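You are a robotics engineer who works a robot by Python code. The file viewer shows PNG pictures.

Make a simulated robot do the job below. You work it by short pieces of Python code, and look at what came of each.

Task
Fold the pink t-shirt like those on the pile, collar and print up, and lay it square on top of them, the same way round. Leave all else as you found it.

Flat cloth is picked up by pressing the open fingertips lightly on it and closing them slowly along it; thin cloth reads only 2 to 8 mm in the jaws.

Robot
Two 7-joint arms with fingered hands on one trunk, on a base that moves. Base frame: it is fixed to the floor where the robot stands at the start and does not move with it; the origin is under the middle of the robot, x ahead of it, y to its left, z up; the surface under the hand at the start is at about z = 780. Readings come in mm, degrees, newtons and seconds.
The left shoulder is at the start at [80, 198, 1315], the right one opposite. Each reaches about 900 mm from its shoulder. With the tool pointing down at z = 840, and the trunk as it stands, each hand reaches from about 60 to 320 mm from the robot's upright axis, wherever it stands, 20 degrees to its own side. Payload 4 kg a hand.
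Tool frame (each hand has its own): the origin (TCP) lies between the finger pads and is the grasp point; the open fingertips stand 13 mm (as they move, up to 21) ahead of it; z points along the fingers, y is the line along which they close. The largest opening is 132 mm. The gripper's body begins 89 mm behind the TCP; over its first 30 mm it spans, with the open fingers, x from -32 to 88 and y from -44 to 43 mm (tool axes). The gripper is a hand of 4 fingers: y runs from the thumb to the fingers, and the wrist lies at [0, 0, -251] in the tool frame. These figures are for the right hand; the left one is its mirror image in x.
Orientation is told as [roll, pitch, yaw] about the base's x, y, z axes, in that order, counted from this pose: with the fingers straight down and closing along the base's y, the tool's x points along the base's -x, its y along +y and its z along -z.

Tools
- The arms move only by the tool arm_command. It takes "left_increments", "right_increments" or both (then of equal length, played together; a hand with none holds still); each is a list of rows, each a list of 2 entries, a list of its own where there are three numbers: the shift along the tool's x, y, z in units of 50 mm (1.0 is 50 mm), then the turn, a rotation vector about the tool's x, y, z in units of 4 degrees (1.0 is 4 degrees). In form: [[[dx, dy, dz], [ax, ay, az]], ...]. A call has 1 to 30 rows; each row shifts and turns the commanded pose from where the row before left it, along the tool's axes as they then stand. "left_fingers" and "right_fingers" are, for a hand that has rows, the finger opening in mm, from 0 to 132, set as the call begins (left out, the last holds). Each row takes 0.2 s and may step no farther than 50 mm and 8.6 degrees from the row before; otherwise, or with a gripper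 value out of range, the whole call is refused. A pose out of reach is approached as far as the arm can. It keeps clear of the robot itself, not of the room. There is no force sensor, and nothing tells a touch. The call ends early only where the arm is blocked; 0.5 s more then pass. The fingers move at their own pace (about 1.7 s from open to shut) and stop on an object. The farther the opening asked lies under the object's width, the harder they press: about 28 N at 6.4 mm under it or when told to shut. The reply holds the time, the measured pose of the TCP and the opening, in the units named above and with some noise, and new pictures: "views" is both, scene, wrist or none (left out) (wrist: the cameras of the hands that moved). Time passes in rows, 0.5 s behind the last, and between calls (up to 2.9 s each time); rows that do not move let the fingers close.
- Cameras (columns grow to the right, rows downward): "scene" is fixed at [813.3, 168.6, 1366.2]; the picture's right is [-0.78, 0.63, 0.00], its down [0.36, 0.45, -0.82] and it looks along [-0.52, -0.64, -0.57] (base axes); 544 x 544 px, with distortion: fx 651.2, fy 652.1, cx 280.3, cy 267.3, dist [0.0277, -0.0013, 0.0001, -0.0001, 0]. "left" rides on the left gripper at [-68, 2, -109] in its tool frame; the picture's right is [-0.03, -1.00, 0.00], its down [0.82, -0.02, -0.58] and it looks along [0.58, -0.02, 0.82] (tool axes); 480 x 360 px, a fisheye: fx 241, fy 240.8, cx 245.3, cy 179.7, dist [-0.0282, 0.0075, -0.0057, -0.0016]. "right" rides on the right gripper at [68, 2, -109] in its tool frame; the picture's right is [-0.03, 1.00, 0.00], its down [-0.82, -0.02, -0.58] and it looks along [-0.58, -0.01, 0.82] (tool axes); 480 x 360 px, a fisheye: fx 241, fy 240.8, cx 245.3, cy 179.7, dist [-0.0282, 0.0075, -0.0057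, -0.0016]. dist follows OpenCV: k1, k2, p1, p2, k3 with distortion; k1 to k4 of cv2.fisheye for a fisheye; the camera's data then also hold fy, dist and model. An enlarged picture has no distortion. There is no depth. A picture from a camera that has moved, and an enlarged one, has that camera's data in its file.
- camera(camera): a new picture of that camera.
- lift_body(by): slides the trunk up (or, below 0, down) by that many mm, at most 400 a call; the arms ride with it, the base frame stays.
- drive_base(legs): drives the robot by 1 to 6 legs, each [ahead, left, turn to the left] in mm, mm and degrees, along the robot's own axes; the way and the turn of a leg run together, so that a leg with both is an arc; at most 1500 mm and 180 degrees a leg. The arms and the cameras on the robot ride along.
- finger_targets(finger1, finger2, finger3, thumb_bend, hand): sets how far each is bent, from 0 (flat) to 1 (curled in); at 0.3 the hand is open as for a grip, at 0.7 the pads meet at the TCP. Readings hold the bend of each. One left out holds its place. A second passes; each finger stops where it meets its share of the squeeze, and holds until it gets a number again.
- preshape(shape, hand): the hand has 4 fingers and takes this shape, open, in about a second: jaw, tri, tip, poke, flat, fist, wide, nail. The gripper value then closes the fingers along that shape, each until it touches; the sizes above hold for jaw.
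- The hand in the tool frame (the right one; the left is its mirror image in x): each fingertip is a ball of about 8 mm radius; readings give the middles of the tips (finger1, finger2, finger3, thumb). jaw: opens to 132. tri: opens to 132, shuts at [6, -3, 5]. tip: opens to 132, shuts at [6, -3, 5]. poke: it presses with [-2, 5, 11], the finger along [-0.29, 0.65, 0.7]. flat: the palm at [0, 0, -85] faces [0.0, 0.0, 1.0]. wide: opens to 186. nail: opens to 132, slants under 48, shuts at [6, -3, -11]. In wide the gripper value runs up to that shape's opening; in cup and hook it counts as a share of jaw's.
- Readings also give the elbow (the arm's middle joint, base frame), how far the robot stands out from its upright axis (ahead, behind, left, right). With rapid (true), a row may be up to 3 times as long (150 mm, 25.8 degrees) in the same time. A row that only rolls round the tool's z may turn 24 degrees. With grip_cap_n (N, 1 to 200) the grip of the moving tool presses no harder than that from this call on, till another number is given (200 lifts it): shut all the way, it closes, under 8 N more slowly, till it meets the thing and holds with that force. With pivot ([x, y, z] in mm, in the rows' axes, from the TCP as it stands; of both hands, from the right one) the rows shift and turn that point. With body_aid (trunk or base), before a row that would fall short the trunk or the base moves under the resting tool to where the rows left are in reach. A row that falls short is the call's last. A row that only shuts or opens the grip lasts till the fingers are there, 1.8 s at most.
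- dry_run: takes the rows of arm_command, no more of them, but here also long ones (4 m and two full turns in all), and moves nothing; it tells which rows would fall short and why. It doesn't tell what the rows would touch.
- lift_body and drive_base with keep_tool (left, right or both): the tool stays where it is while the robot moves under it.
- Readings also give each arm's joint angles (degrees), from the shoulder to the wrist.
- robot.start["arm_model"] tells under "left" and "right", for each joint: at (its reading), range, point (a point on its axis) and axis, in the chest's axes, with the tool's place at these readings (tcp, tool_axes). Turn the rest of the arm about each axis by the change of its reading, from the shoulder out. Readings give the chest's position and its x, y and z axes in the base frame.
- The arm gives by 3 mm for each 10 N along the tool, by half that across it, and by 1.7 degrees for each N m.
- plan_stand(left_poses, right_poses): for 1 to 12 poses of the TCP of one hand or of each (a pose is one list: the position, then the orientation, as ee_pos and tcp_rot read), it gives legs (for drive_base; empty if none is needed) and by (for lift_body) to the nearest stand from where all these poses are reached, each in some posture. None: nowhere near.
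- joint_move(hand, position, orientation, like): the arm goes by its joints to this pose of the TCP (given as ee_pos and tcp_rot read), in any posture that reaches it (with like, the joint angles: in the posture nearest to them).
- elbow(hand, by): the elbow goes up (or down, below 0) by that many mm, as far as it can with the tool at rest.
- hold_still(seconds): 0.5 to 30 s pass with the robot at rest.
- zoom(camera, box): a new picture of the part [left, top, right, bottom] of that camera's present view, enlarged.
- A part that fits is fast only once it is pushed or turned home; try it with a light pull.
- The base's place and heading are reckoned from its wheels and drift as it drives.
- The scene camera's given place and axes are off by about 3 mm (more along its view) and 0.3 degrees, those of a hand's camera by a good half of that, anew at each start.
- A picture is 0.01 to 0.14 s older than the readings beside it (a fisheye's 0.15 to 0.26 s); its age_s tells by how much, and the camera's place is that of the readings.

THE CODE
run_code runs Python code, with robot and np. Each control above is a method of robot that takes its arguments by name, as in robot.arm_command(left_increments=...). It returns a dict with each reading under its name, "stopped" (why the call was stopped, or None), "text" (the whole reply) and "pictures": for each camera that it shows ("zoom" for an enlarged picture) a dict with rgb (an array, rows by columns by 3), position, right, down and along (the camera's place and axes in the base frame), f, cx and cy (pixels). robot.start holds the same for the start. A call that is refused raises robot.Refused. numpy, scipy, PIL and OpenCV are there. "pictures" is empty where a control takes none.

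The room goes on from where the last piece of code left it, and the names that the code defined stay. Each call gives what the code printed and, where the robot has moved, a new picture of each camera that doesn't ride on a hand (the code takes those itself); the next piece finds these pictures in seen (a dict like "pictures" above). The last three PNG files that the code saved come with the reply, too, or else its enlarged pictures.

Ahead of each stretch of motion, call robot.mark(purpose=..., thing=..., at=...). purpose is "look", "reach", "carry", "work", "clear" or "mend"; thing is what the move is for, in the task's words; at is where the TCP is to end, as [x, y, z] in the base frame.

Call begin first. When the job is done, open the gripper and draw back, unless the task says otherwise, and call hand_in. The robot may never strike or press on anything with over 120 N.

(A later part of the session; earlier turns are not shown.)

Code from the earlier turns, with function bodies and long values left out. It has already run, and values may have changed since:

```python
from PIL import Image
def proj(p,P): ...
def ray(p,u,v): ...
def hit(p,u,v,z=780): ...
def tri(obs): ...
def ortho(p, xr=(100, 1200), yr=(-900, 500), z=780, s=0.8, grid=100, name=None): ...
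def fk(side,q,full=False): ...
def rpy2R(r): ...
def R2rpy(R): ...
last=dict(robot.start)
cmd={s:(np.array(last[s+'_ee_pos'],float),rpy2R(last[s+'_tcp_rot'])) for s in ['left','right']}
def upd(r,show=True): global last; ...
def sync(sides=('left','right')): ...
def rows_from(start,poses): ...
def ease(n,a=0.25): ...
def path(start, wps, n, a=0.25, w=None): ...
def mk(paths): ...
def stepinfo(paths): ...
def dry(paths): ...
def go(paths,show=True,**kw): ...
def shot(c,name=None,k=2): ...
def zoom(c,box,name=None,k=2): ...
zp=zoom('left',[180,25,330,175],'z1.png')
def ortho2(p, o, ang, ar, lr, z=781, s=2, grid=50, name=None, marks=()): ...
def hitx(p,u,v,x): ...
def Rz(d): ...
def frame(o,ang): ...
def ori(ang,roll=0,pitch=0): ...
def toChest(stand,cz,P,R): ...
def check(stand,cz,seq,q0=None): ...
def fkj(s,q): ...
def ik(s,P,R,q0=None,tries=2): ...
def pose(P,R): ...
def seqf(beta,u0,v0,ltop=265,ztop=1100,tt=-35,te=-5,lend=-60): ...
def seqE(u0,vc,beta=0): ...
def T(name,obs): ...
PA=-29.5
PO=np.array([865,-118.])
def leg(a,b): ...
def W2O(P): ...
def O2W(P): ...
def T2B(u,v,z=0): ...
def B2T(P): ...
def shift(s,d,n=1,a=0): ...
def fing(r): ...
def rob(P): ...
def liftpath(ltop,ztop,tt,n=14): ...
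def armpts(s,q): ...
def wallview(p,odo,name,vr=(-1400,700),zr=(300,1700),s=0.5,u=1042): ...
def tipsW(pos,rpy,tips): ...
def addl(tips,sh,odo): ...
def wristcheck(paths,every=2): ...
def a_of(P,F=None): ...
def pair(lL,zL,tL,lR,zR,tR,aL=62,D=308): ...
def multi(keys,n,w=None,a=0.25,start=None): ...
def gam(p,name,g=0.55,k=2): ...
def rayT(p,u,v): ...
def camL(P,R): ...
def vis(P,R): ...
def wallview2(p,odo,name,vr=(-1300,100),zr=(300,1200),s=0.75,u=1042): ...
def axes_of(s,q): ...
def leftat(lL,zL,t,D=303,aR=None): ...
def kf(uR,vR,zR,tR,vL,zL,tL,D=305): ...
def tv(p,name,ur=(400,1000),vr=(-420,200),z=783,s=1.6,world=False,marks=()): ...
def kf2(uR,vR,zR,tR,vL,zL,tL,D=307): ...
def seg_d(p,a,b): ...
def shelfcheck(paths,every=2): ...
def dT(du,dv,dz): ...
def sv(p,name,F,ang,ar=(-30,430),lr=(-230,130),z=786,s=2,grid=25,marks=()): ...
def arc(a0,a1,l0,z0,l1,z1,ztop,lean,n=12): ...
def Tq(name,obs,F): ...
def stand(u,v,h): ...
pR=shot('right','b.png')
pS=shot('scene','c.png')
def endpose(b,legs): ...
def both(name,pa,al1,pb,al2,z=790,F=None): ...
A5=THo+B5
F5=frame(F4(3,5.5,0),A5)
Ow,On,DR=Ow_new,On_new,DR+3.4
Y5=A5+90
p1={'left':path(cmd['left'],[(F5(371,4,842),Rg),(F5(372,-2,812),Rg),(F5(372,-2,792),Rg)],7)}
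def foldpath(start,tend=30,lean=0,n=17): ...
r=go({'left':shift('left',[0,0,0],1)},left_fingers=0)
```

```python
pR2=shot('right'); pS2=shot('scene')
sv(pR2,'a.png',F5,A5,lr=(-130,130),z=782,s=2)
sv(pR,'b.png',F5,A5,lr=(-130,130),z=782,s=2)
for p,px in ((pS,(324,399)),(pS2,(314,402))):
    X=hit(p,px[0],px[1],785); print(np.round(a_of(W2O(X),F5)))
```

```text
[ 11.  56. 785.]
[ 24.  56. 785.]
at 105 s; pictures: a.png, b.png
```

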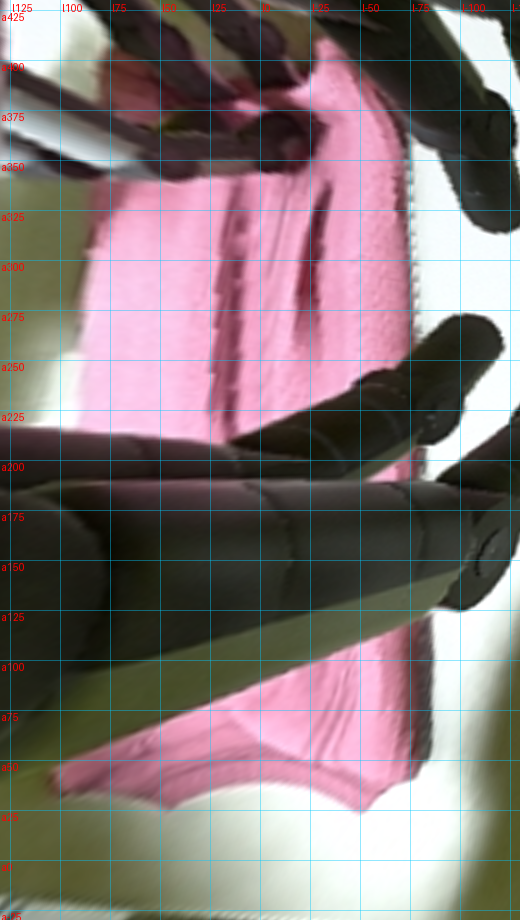

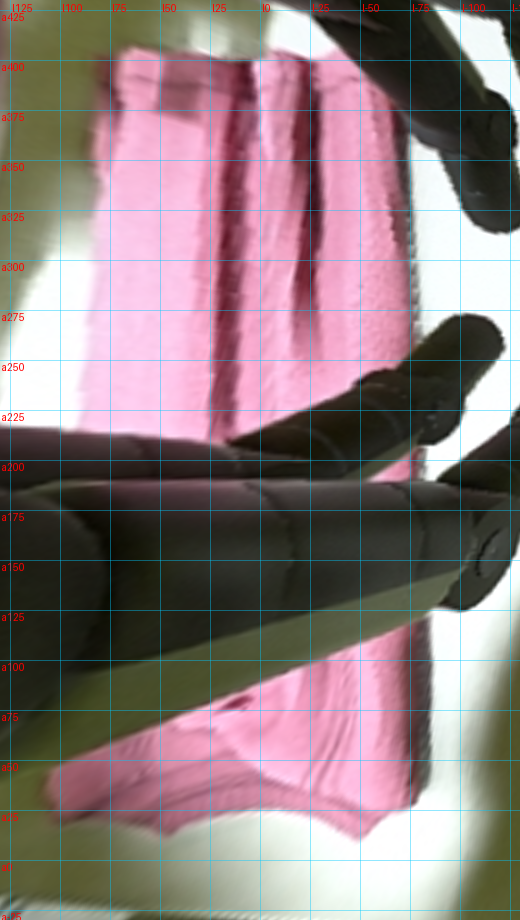

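```python
def foldpath(start,tend=20,lean=7,n=16):
    wps=[(F5(360,-2,835),ori(Y5,-6)),(F5(322,-2,882),ori(Y5,-16)),(F5(245,-2,912),ori(Y5,-22)),(F5(175,-2,905),ori(Y5,-22,lean*.4)),(F5(116,-2,868),ori(Y5,-21,lean*.8)),(F5(86,-2,838),ori(Y5,-tend,lean)),(F5(76,-2,818),ori(Y5,-tend,lean))]
    return path(start,wps,n,a=0.2)
fp=foldpath(cmd['left'])
t=robot.dry_run(**mk({'left':fp}))['text']; print(t[:100])
print([tuple(np.round(a_of(P,F5)[[0,2]]).astype(int)) for P,_ in fp])
if 'every row' in t:
    robot.mark(purpose='work',thing='fold the pink t-shirt in half, hem to collar',at=[float(x) for x in fp[-1][0]])
    r=go({'left':fp[:7]})
    pL3=shot('left','a.png'); pR3=shot('right','b.png'); pS3=shot('scene','c.png')
```

```text
every row is in reach
left fingertips at the last pose, as now bent (base frame): [[476.0, -278.0, 8
[(np.int64(371), np.int64(800)), (np.int64(367), np.int64(817)), (np.int64(358), np.int64(840)), (np.int64(341), np.int64(865)), (np.int64(319), np.int64(884)), (np.int64(294), np.int64(898)), (np.int64(265), np.int64(909)), (np.int64(237), np.int64(912)), (np.int64(207), np.int64(910)), (np.int64(178), np.int64(906)), (np.int64(152), np.int64(895)), (np.int64(127), np.int64(877)), (np.int64(104), np.int64(858)), (np.int64(88), np.int64(840)), (np.int64(79), np.int64(826)), (np.int64(76), np.int64(818))]
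t 107.0 stopped None
  left [663.2, -338.9, 908.3] [-20.5, 0.1, 76.5] w 11.9 q [-35.3, 0.4, 52.5, 70.3, 108.6, 140.6, -10.1]
  right [628.3, -535.9, 885.9] [0.0, 0.0, 65.5] w 22.8 q [2.2, 12.0, 60.8, 37.3, 124.5, 142.0, -63.1]
  base [227.5, -53.2, -29.9] chest [230.6, -56.9, 1247.9]
at 107 s; pictures: scene, a.png, b.png, c.png
```

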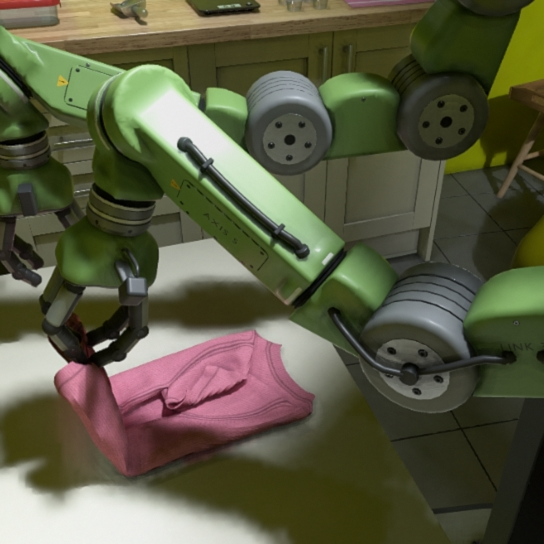

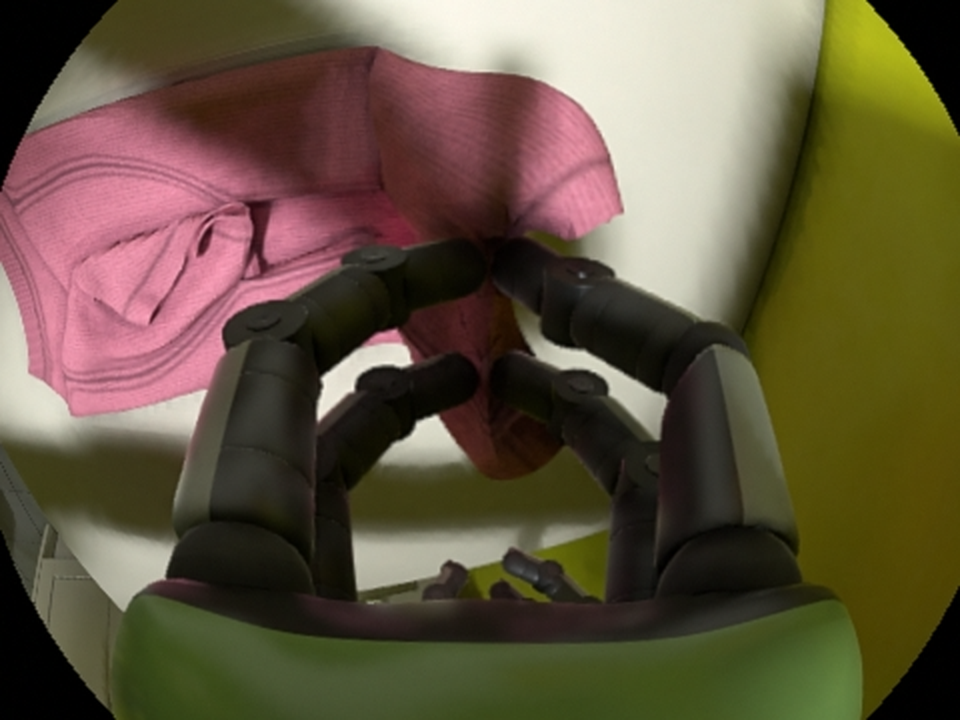

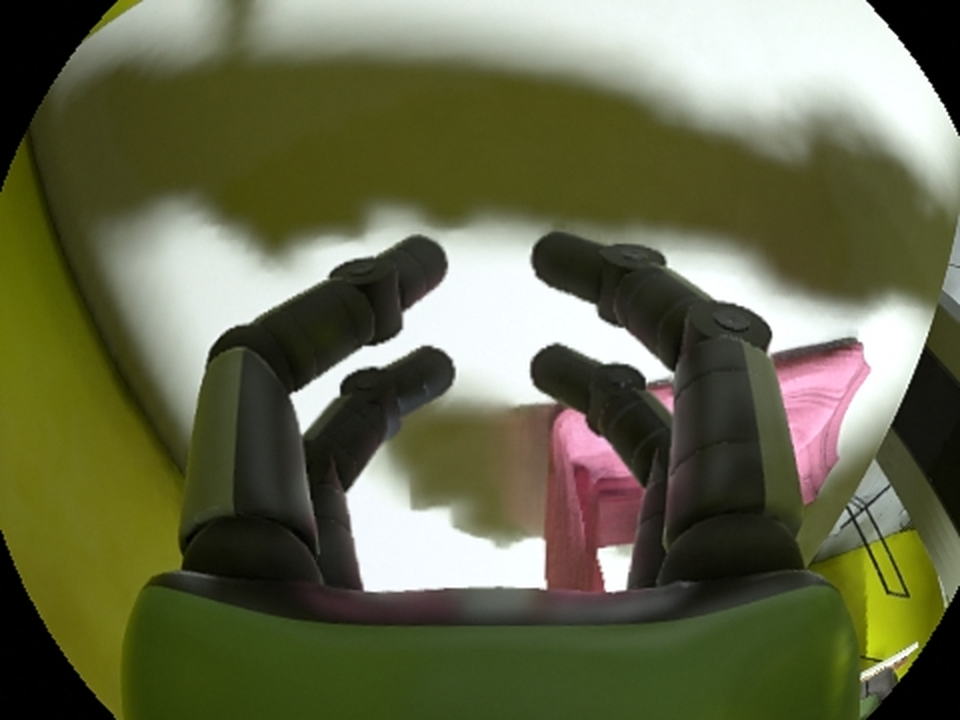

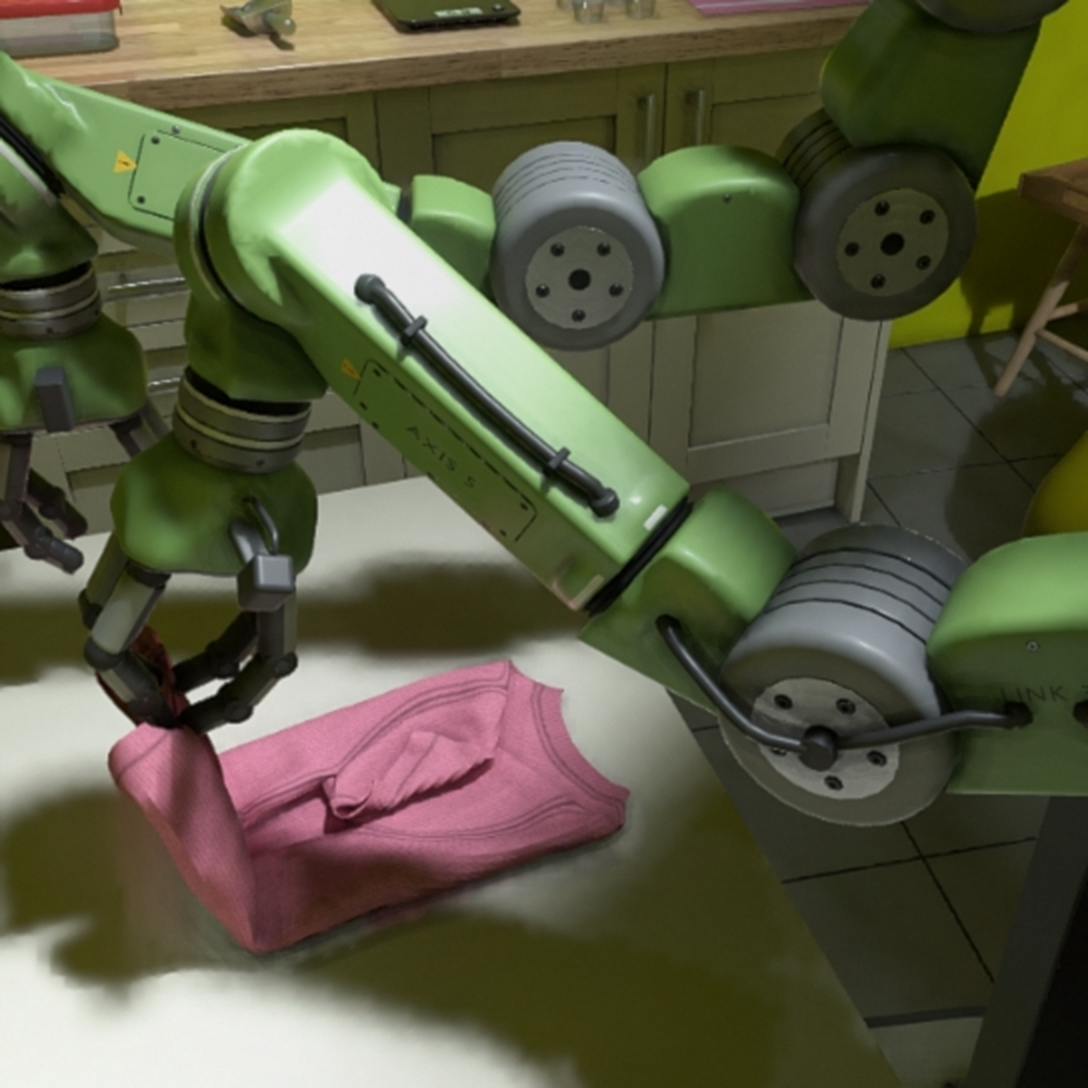

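```python
r=go({'left':fp[7:]})
pL4=shot('left','a.png'); pR4=shot('right'); pS4=shot('scene','c.png')
sv(pL4,'b.png',F5,A5,ar=(-20,300),lr=(-130,130),z=795,s=2.5)
```

```text
t 109.9 stopped None
  left [479.6, -294.8, 818.8] [-19.8, 6.9, 76.4] w 12.1 q [-58.8, -19.5, 39.3, 97.7, 113.3, 132.5, 21.1]
  right [628.0, -535.5, 886.2] [0.0, 0.0, 65.5] w 22.8 q [2.2, 12.0, 60.7, 37.3, 124.6, 141.9, -63.1]
  base [227.5, -53.2, -29.9] chest [229.8, -56.3, 1247.9]
at 111 s; pictures: scene, a.png, c.png, b.png
```

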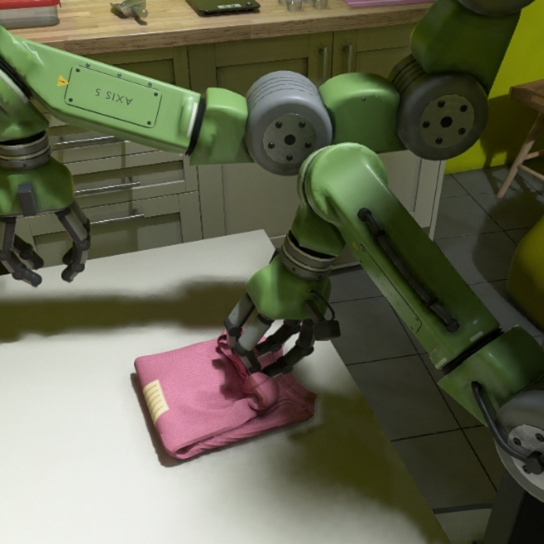

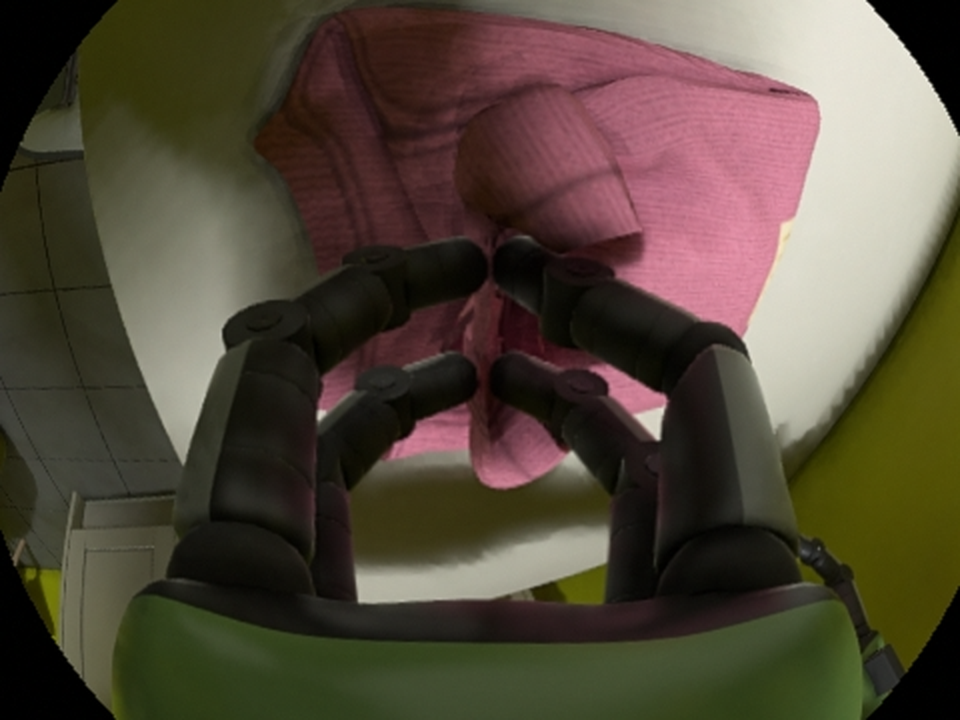

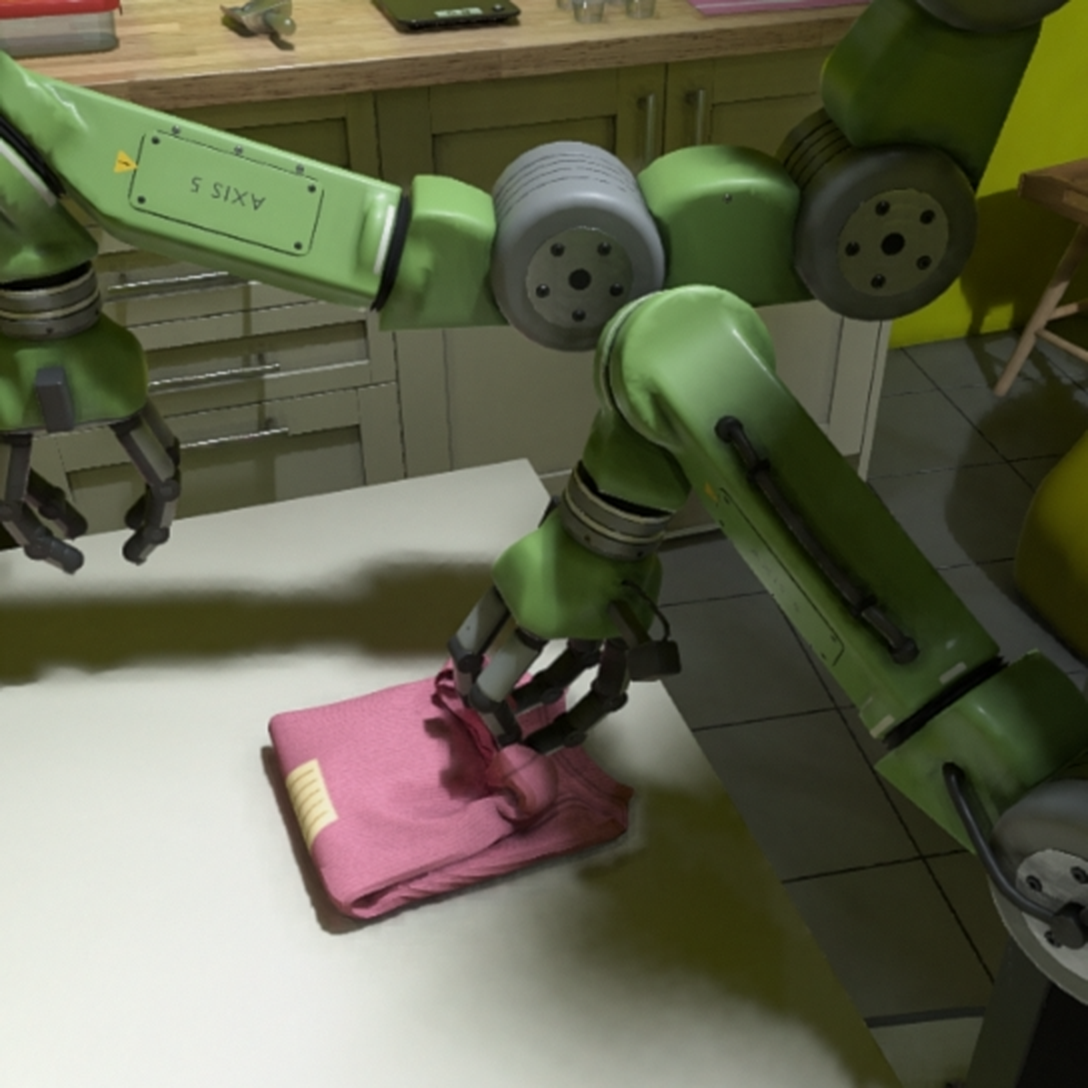

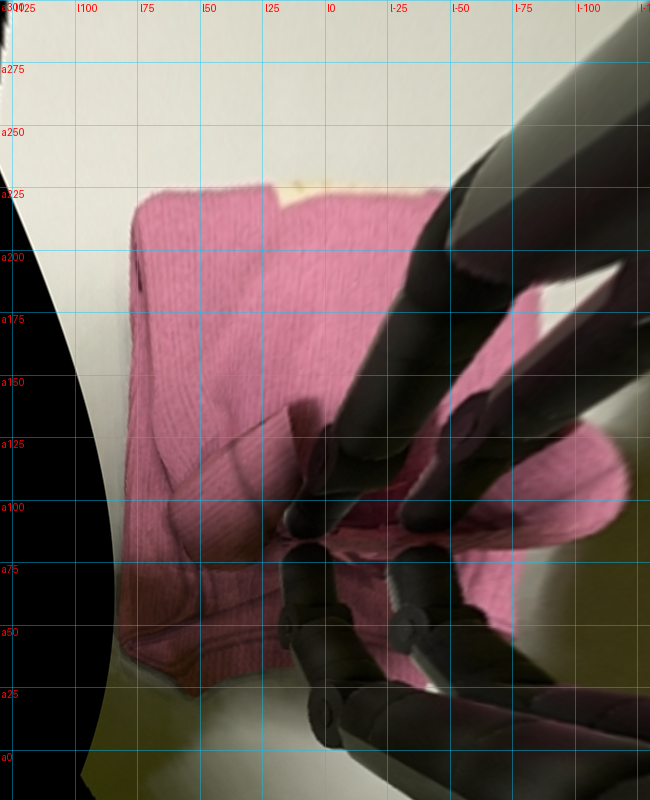

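```python
Image.fromarray(zp['rgb']).resize((960,960),Image.LANCZOS).save('a.png')
ortho2(zp,PO,PA,(-140,140),(-130,130),z=828,s=3,grid=25,name='b.png')
z1=zoom('scene',[120,300,330,480],'c.png',2)
```

```text
at 112 s; pictures: a.png, b.png, c.png
```

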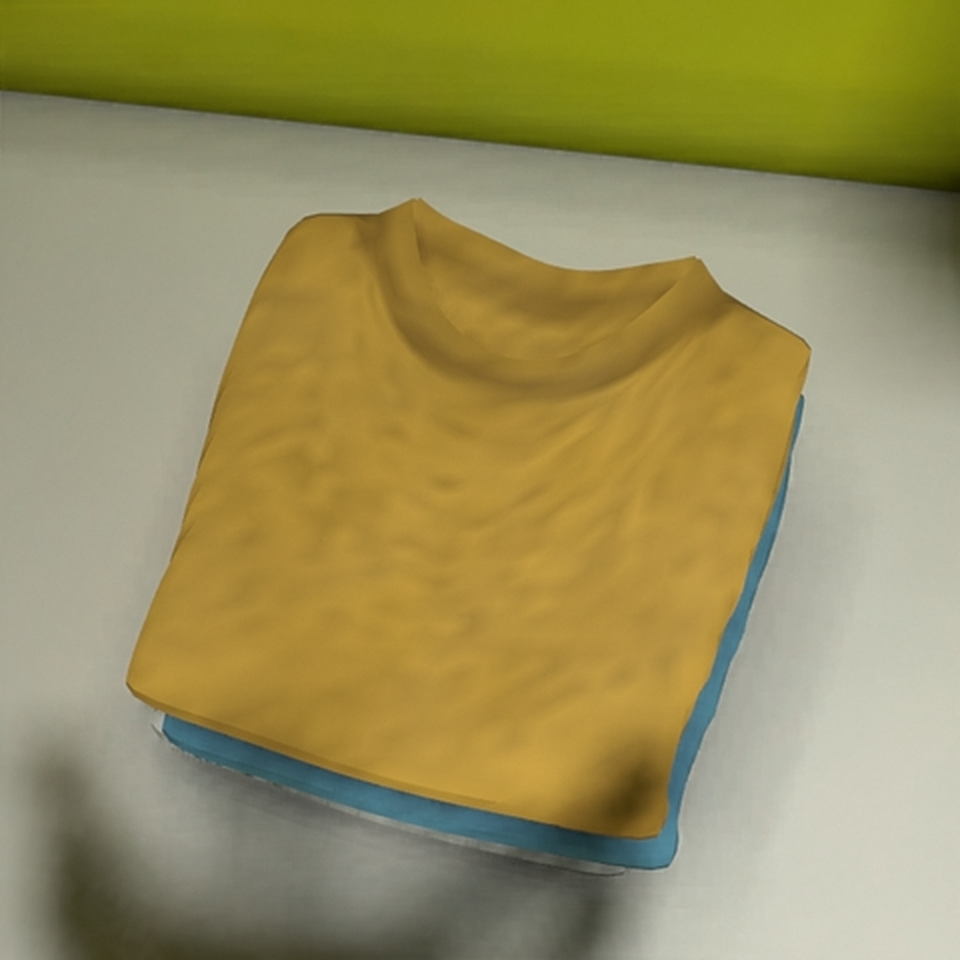

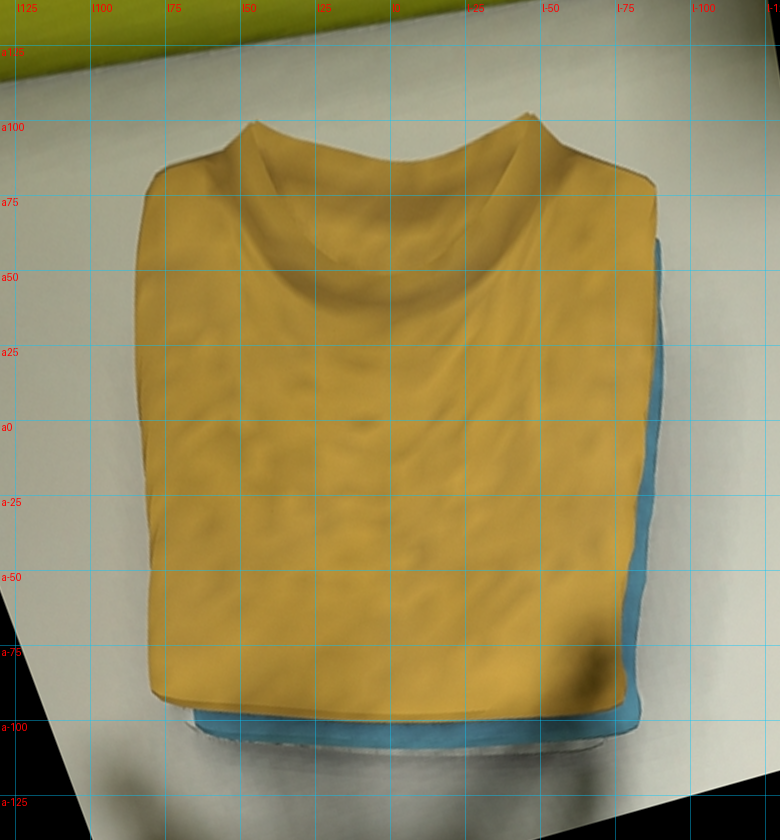

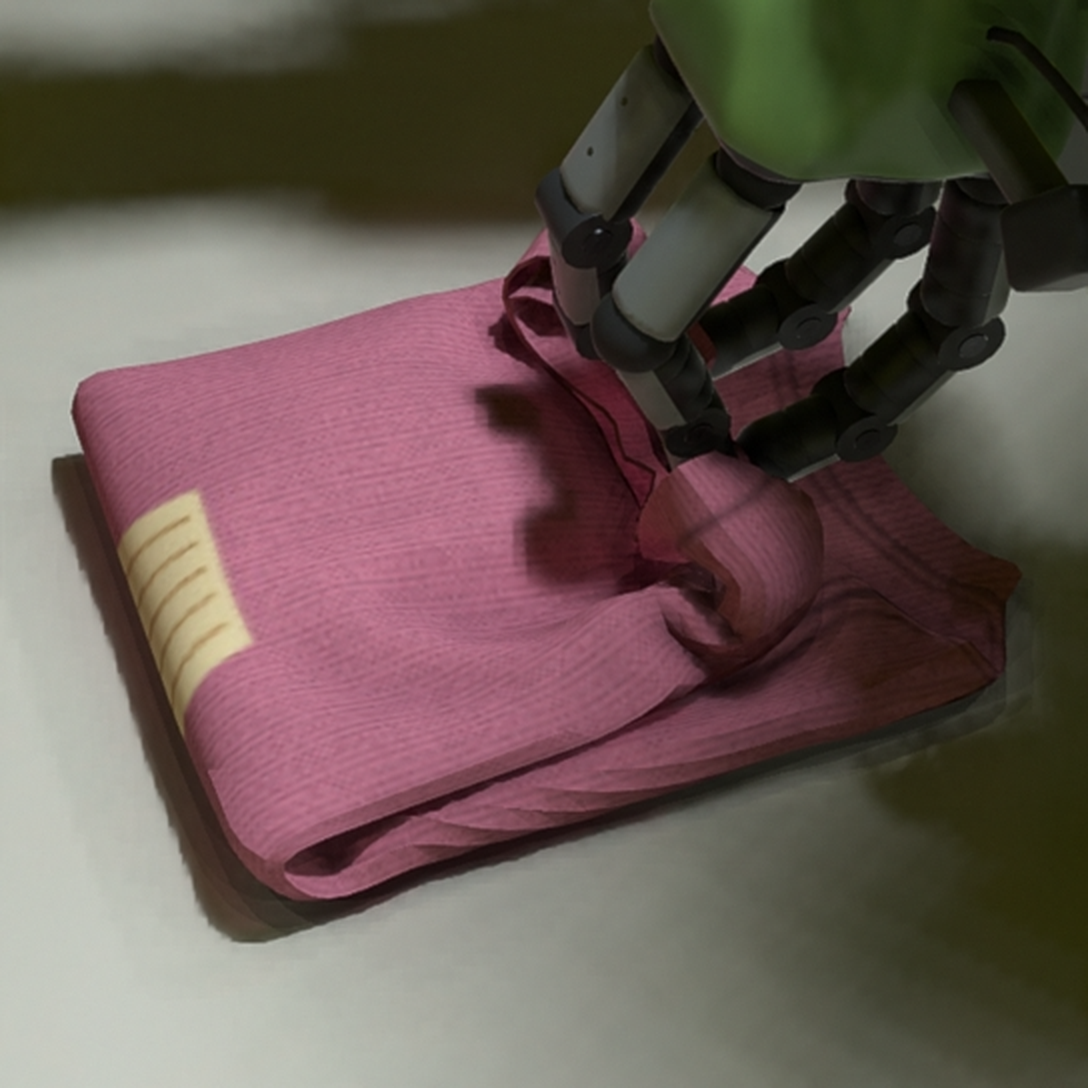

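```python
pr={'left':path(cmd['left'],[(F5(73,-2,824),ori(Y5,-8,3))],3,a=0)}
t=robot.dry_run(**mk(pr))['text']; print(t[:100])
if 'every row' in t:
    robot.mark(purpose='clear',thing='hem of the pink t-shirt',at=[float(x) for x in F5(73,-2,824)])
    r=go(pr,left_fingers=54)
    pL5=shot('left','a.png'); z1=zoom('scene',[120,300,330,480],'b.png',2)
```

```text
every row is in reach
left fingertips at the last pose, as now bent (base frame): [[474.0, -277.0, 8
t 112.7 stopped None
  left [477.5, -295.2, 823.6] [-7.9, 2.8, 76.5] w 54.5 q [-52.0, -16.8, 47.2, 87.8, 113.6, 147.2, 6.2]
  right [628.0, -535.7, 886.1] [0.0, 0.0, 65.5] w 22.8 q [2.2, 12.0, 60.7, 37.3, 124.6, 141.9, -63.1]
  base [227.5, -53.2, -29.9] chest [229.9, -56.6, 1247.9]
at 113 s; pictures: scene, a.png, b.png
```

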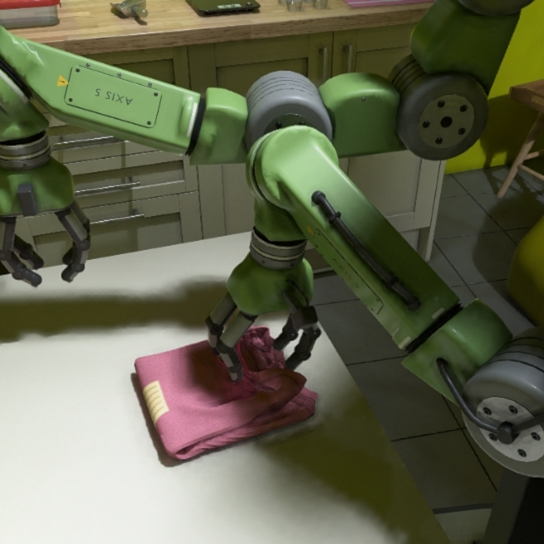

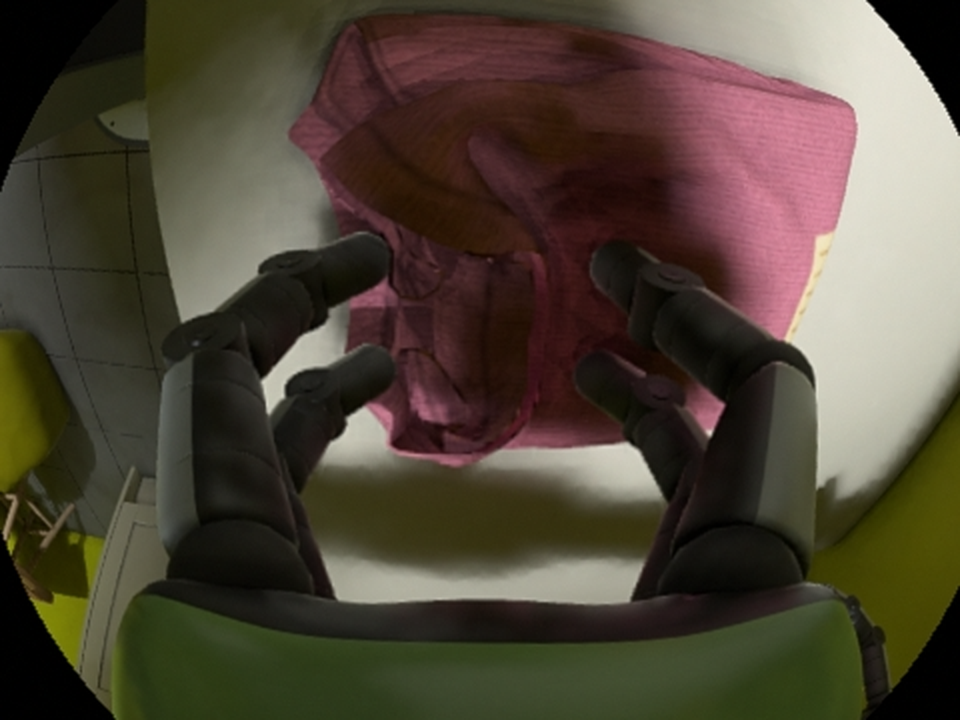

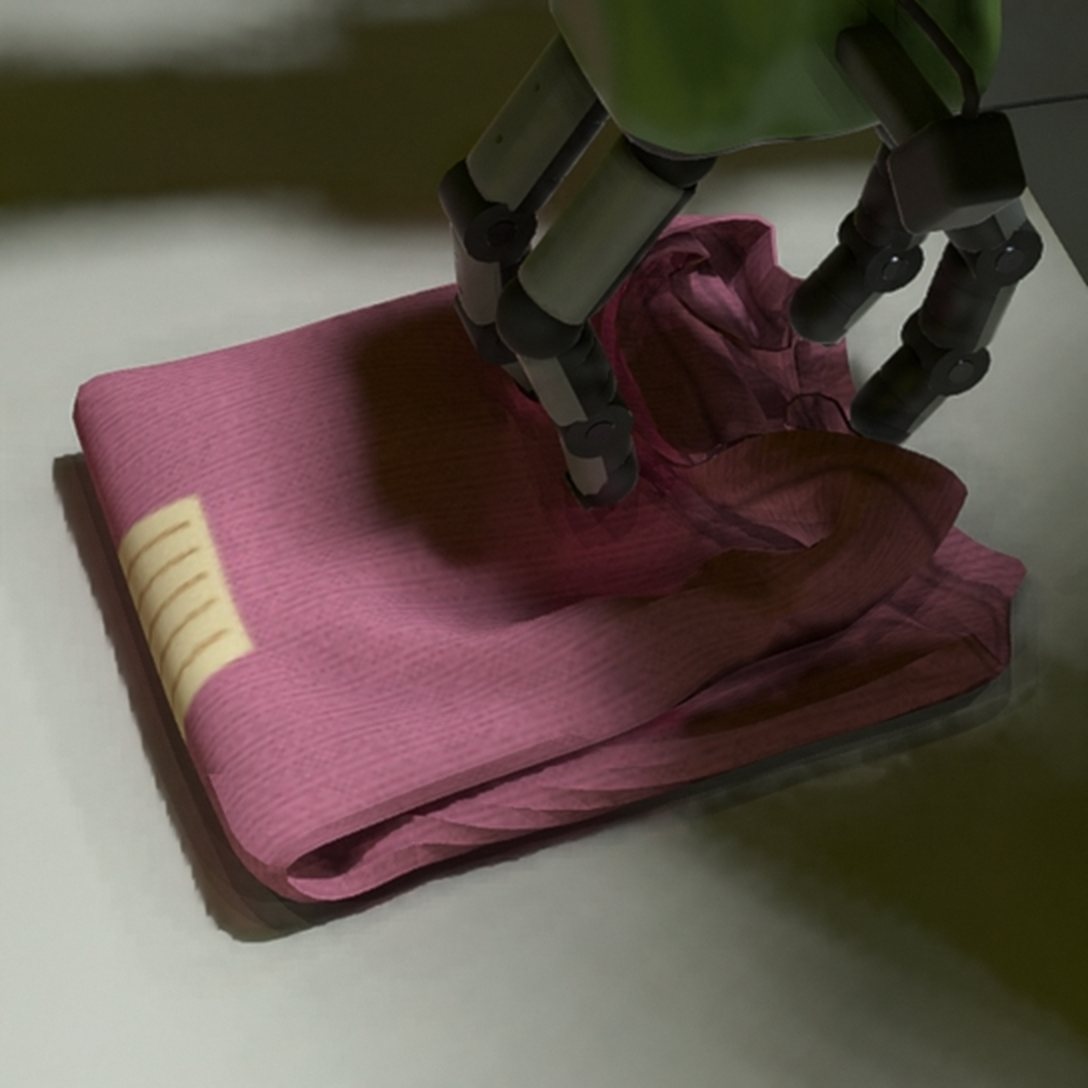

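```python
zL=zoom('left',[160,60,340,240]); gam(zL,'a.png',0.55)
zS=zoom('scene',[215,315,315,415]); gam(zS,'b.png',0.55)
zR=zoom('right',[340,150,470,280]); gam(zR,'c.png',0.8)
print(np.round([a_of(cmd['left'][0]+cmd['left'][1]@np.array(f),F5) for f in last['left_fingertips']]))
```

```text
[[ 39.  16. 813.]
 [ 38. -20. 814.]
 [110. -20. 825.]
 [109.  16. 822.]]
at 113 s; pictures: a.png, b.png, c.png
```

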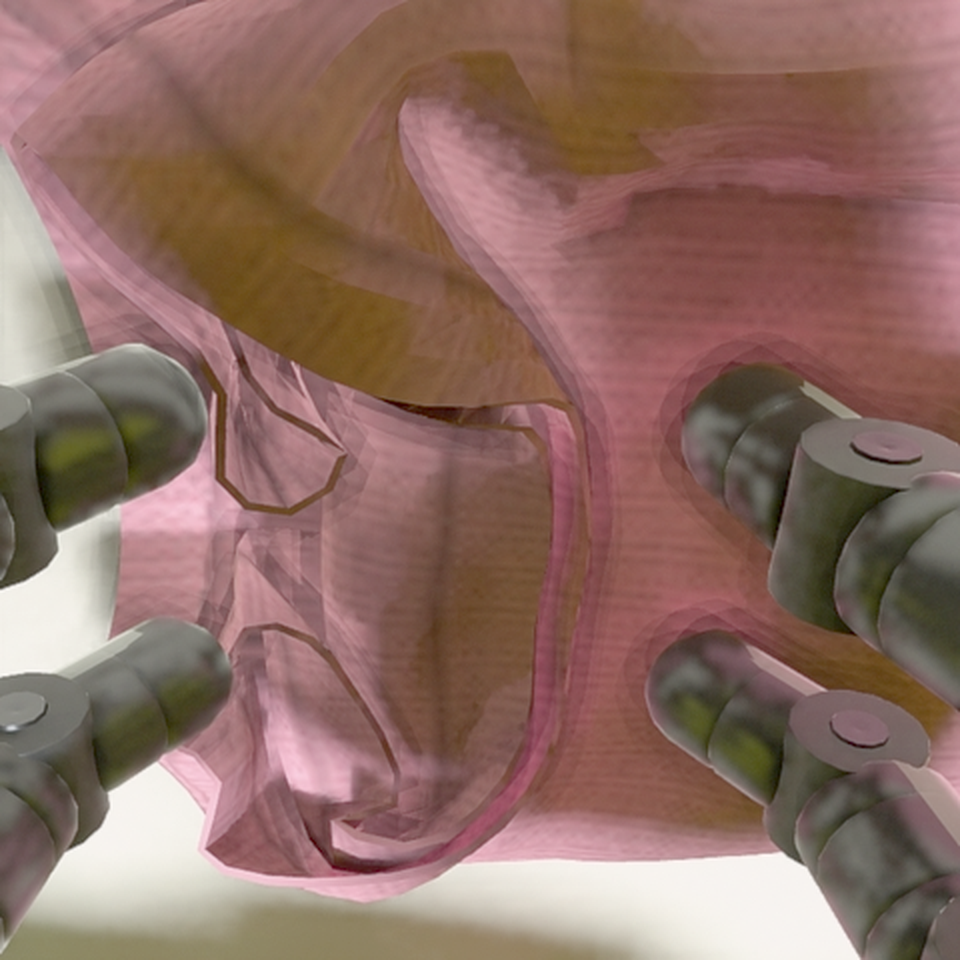

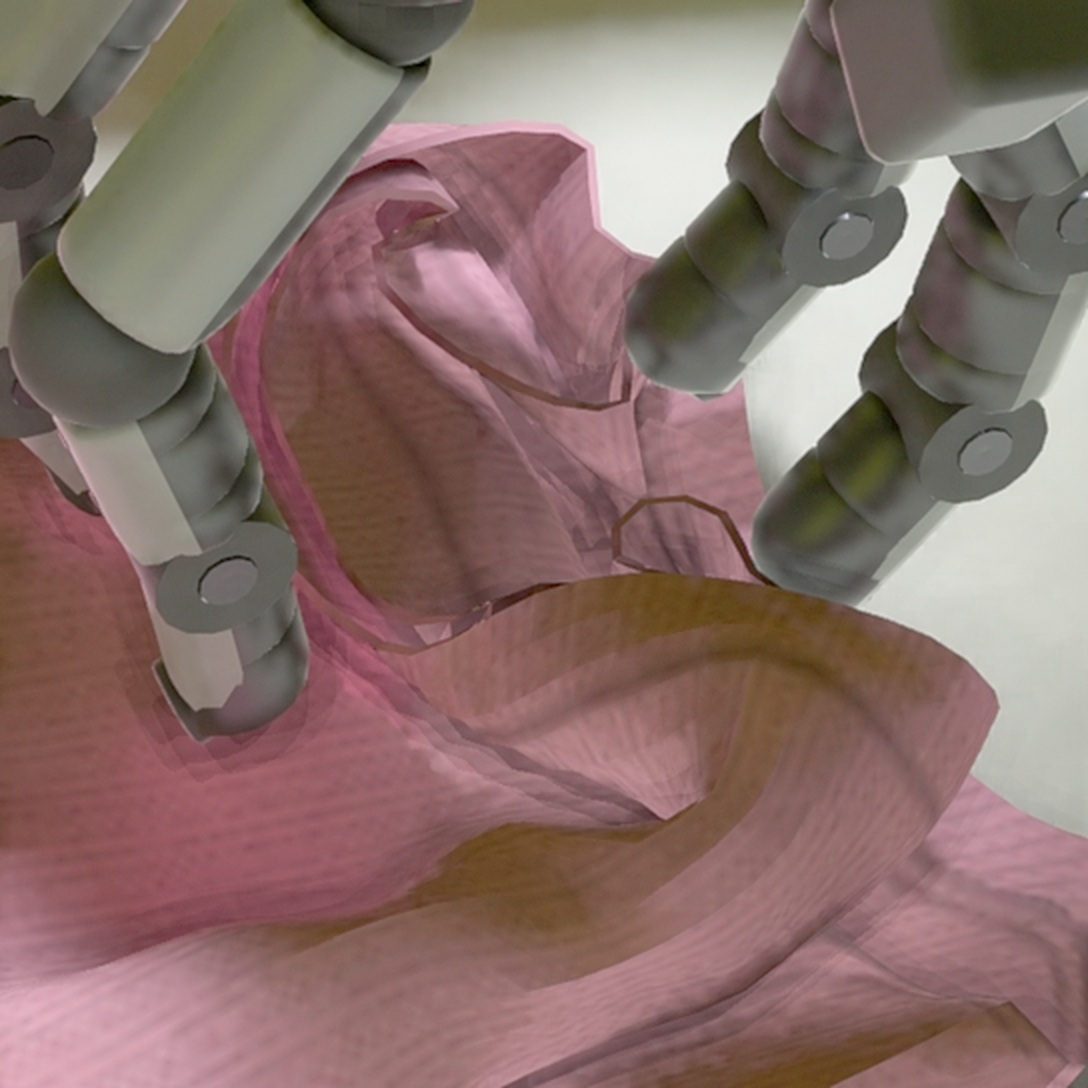

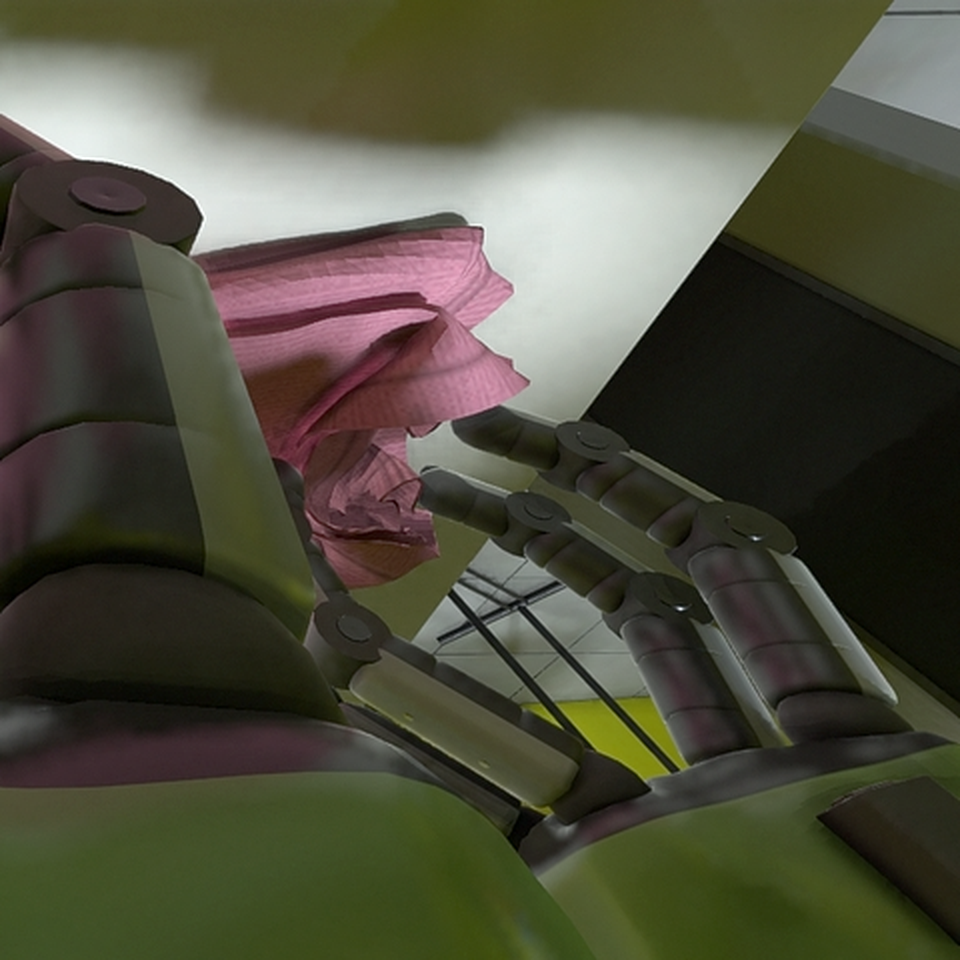

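```python
def Tz(name,obs,F=None):
    F=F or F5
    ob=[]
    for p,u,v in obs:
        if abs(p['position'][2]-1366.2)<0.5 and abs(p['position'][0]-813.3)<0.5:
            q=dict(p); q['position']=W2O(p['position'])
            for k in ('right','down','along'): q[k]=Rz(DR)@np.asarray(p[k])
            p=q
        ob.append((p,u/2,v/2))
    X,res=tri(ob); print(name,np.round(a_of(X,F),1),res); return X
print(zL['rgb'].shape,zS['rgb'].shape)
Tz('lip outer',[(zL,572,410),(zS,400,650)])
Tz('lip inner',[(zL,535,432),(zS,420,620)])
Tz('hem corner L',[(zL,15,138),(zS,998,705)])
Tz('hem corner R',[(zL,203,852),(zS,592,140)])
Tz('tip',[(zL,742,425),(zS,255,680)])
```

```text
(480, 480, 3) (544, 544, 3)
lip outer [ 87.4  18.8 819.1] [array([4.3, 6.5]), array([5.7, 5.1])]
lip inner [ 83.6  16.  819.2] [array([5.3, 7.8]), array([7.1, 6.3])]
hem corner L [ 31.6  47.9 817.1] [array([-5. , -1.5]), array([-4. ,  0.5])]
hem corner R [ 40.1 -43.1 825.4] [array([0.3, 9.9]), array([ 2.6, 11. ])]
tip [105.1  19.2 822.7] [array([1.2, 2.3]), array([1.6, 2. ])]
at 113 s; pictures: none, as the robot has not moved
```

```python
br={'left':path(cmd['left'],[(F5(65,-2,819),ori(Y5,-6,3)),(F5(42,-2,818),ori(Y5,-4,3)),(F5(18,-2,823),ori(Y5,-3,3)),(F5(10,4,850),ori(Y5,-2,3)),(F5(30,16,878),ori(Y5,0,3))],9,a=0.15)}
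print(robot.dry_run(**mk(br))['text'][:250]); stepinfo(br)
for sp,lL,lR in ((3,53,-56),(4,52,-55),(5,51,-54)):
    k1={'left':(F5(205,lL,865),ori(Y5,8,sp)),'right':(F5(205,lR,865),ori(Y5,8,-sp))}
    k2={'left':(F5(207,lL,794),ori(Y5,10,sp)),'right':(F5(207,lR,794),ori(Y5,10,-sp))}
    pp=multi([k1,k2],12)
    print(sp,robot.dry_run(**mk(pp))['text'][:300])
shelfcheck(pp,3)
```

```text
every row is in reach
left fingertips at the last pose, as now bent (base frame): [[410.0, -243.0, 872.0], [400.0, -278.0, 873.0], [469.0, -294.0, 873.0], [478.0, -259.0, 871.0]]
left_increments 9 max step 17.4 deg 1.6
3 every row is in reach
left fingertips at the last pose, as now bent (base frame): [[590.0, -248.0, 793.0], [581.0, -283.0, 795.0], [648.0, -300.0, 783.0], [657.0, -265.0, 781.0]]
right fingertips at the last pose, as now bent (base frame): [[572.0, -393.0, 791.0], [581.0, -358.0, 793.0], [617.0, -36
4 every row is in reach
left fingertips at the last pose, as now bent (base frame): [[590.0, -249.0, 793.0], [580.0, -284.0, 796.0], [648.0, -301.0, 783.0], [657.0, -266.0, 781.0]]
right fingertips at the last pose, as now bent (base frame): [[572.0, -392.0, 790.0], [581.0, -357.0, 794.0], [617.0, -36
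5 every row is in reach
left fingertips at the last pose, as now bent (base frame): [[590.0, -250.0, 793.0], [580.0, -285.0, 796.0], [648.0, -302.0, 784.0], [657.0, -268.0, 781.0]]
right fingertips at the last pose, as now bent (base frame): [[573.0, -391.0, 790.0], [581.0, -356.0, 794.0], [618.0, -36
left
   3: j2=-16 d=[419 421 455 381 226 226]
   6: j2=-10 d=[419 421 407 330 174 174]
   9: j2=-5 d=[419 421 392 321 179 179]
   12: j2=0 d=[419 421 415 356 232 232]
right
   3: j2=2 d=[440 441 347 276 150 150]
   6: j2=-8 d=[440 441 371 298 161 161]
   9: j2=-7 d=[440 441 376 309 191 191]
   12: j2=-3 d=[440 441 391 338 245 245]
at 113 s; pictures: scene
```

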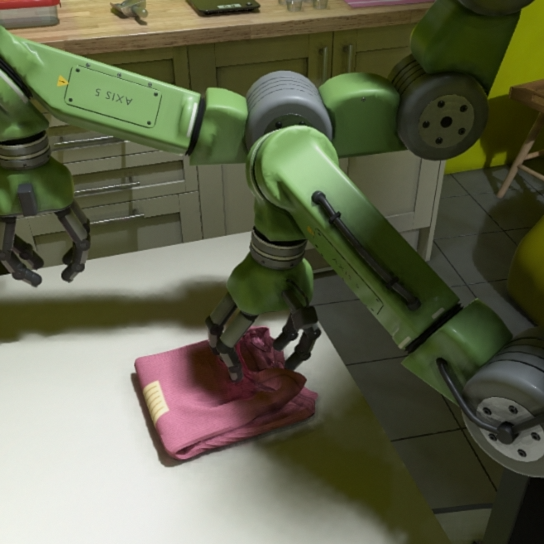

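```python
robot.mark(purpose='work',thing='smooth the hem of the pink t-shirt flat',at=[float(x) for x in br['left'][-1][0]])
r=go(br)
pL6=shot('left','a.png'); z1=zoom('scene',[120,300,330,480],'b.png',2)
```

```text
t 115.5 stopped None
  left [440.2, -267.6, 878.6] [0.2, 3.0, 76.6] w 54.1 q [-51.9, -30.4, 72.3, 79.2, 106.0, 165.1, -6.2]
  right [628.0, -535.6, 886.2] [0.0, 0.0, 65.5] w 22.8 q [2.2, 12.0, 60.7, 37.3, 124.6, 141.9, -63.1]
  base [227.5, -53.2, -29.9] chest [229.8, -56.3, 1247.9]
at 115 s; pictures: scene, a.png, b.png
```

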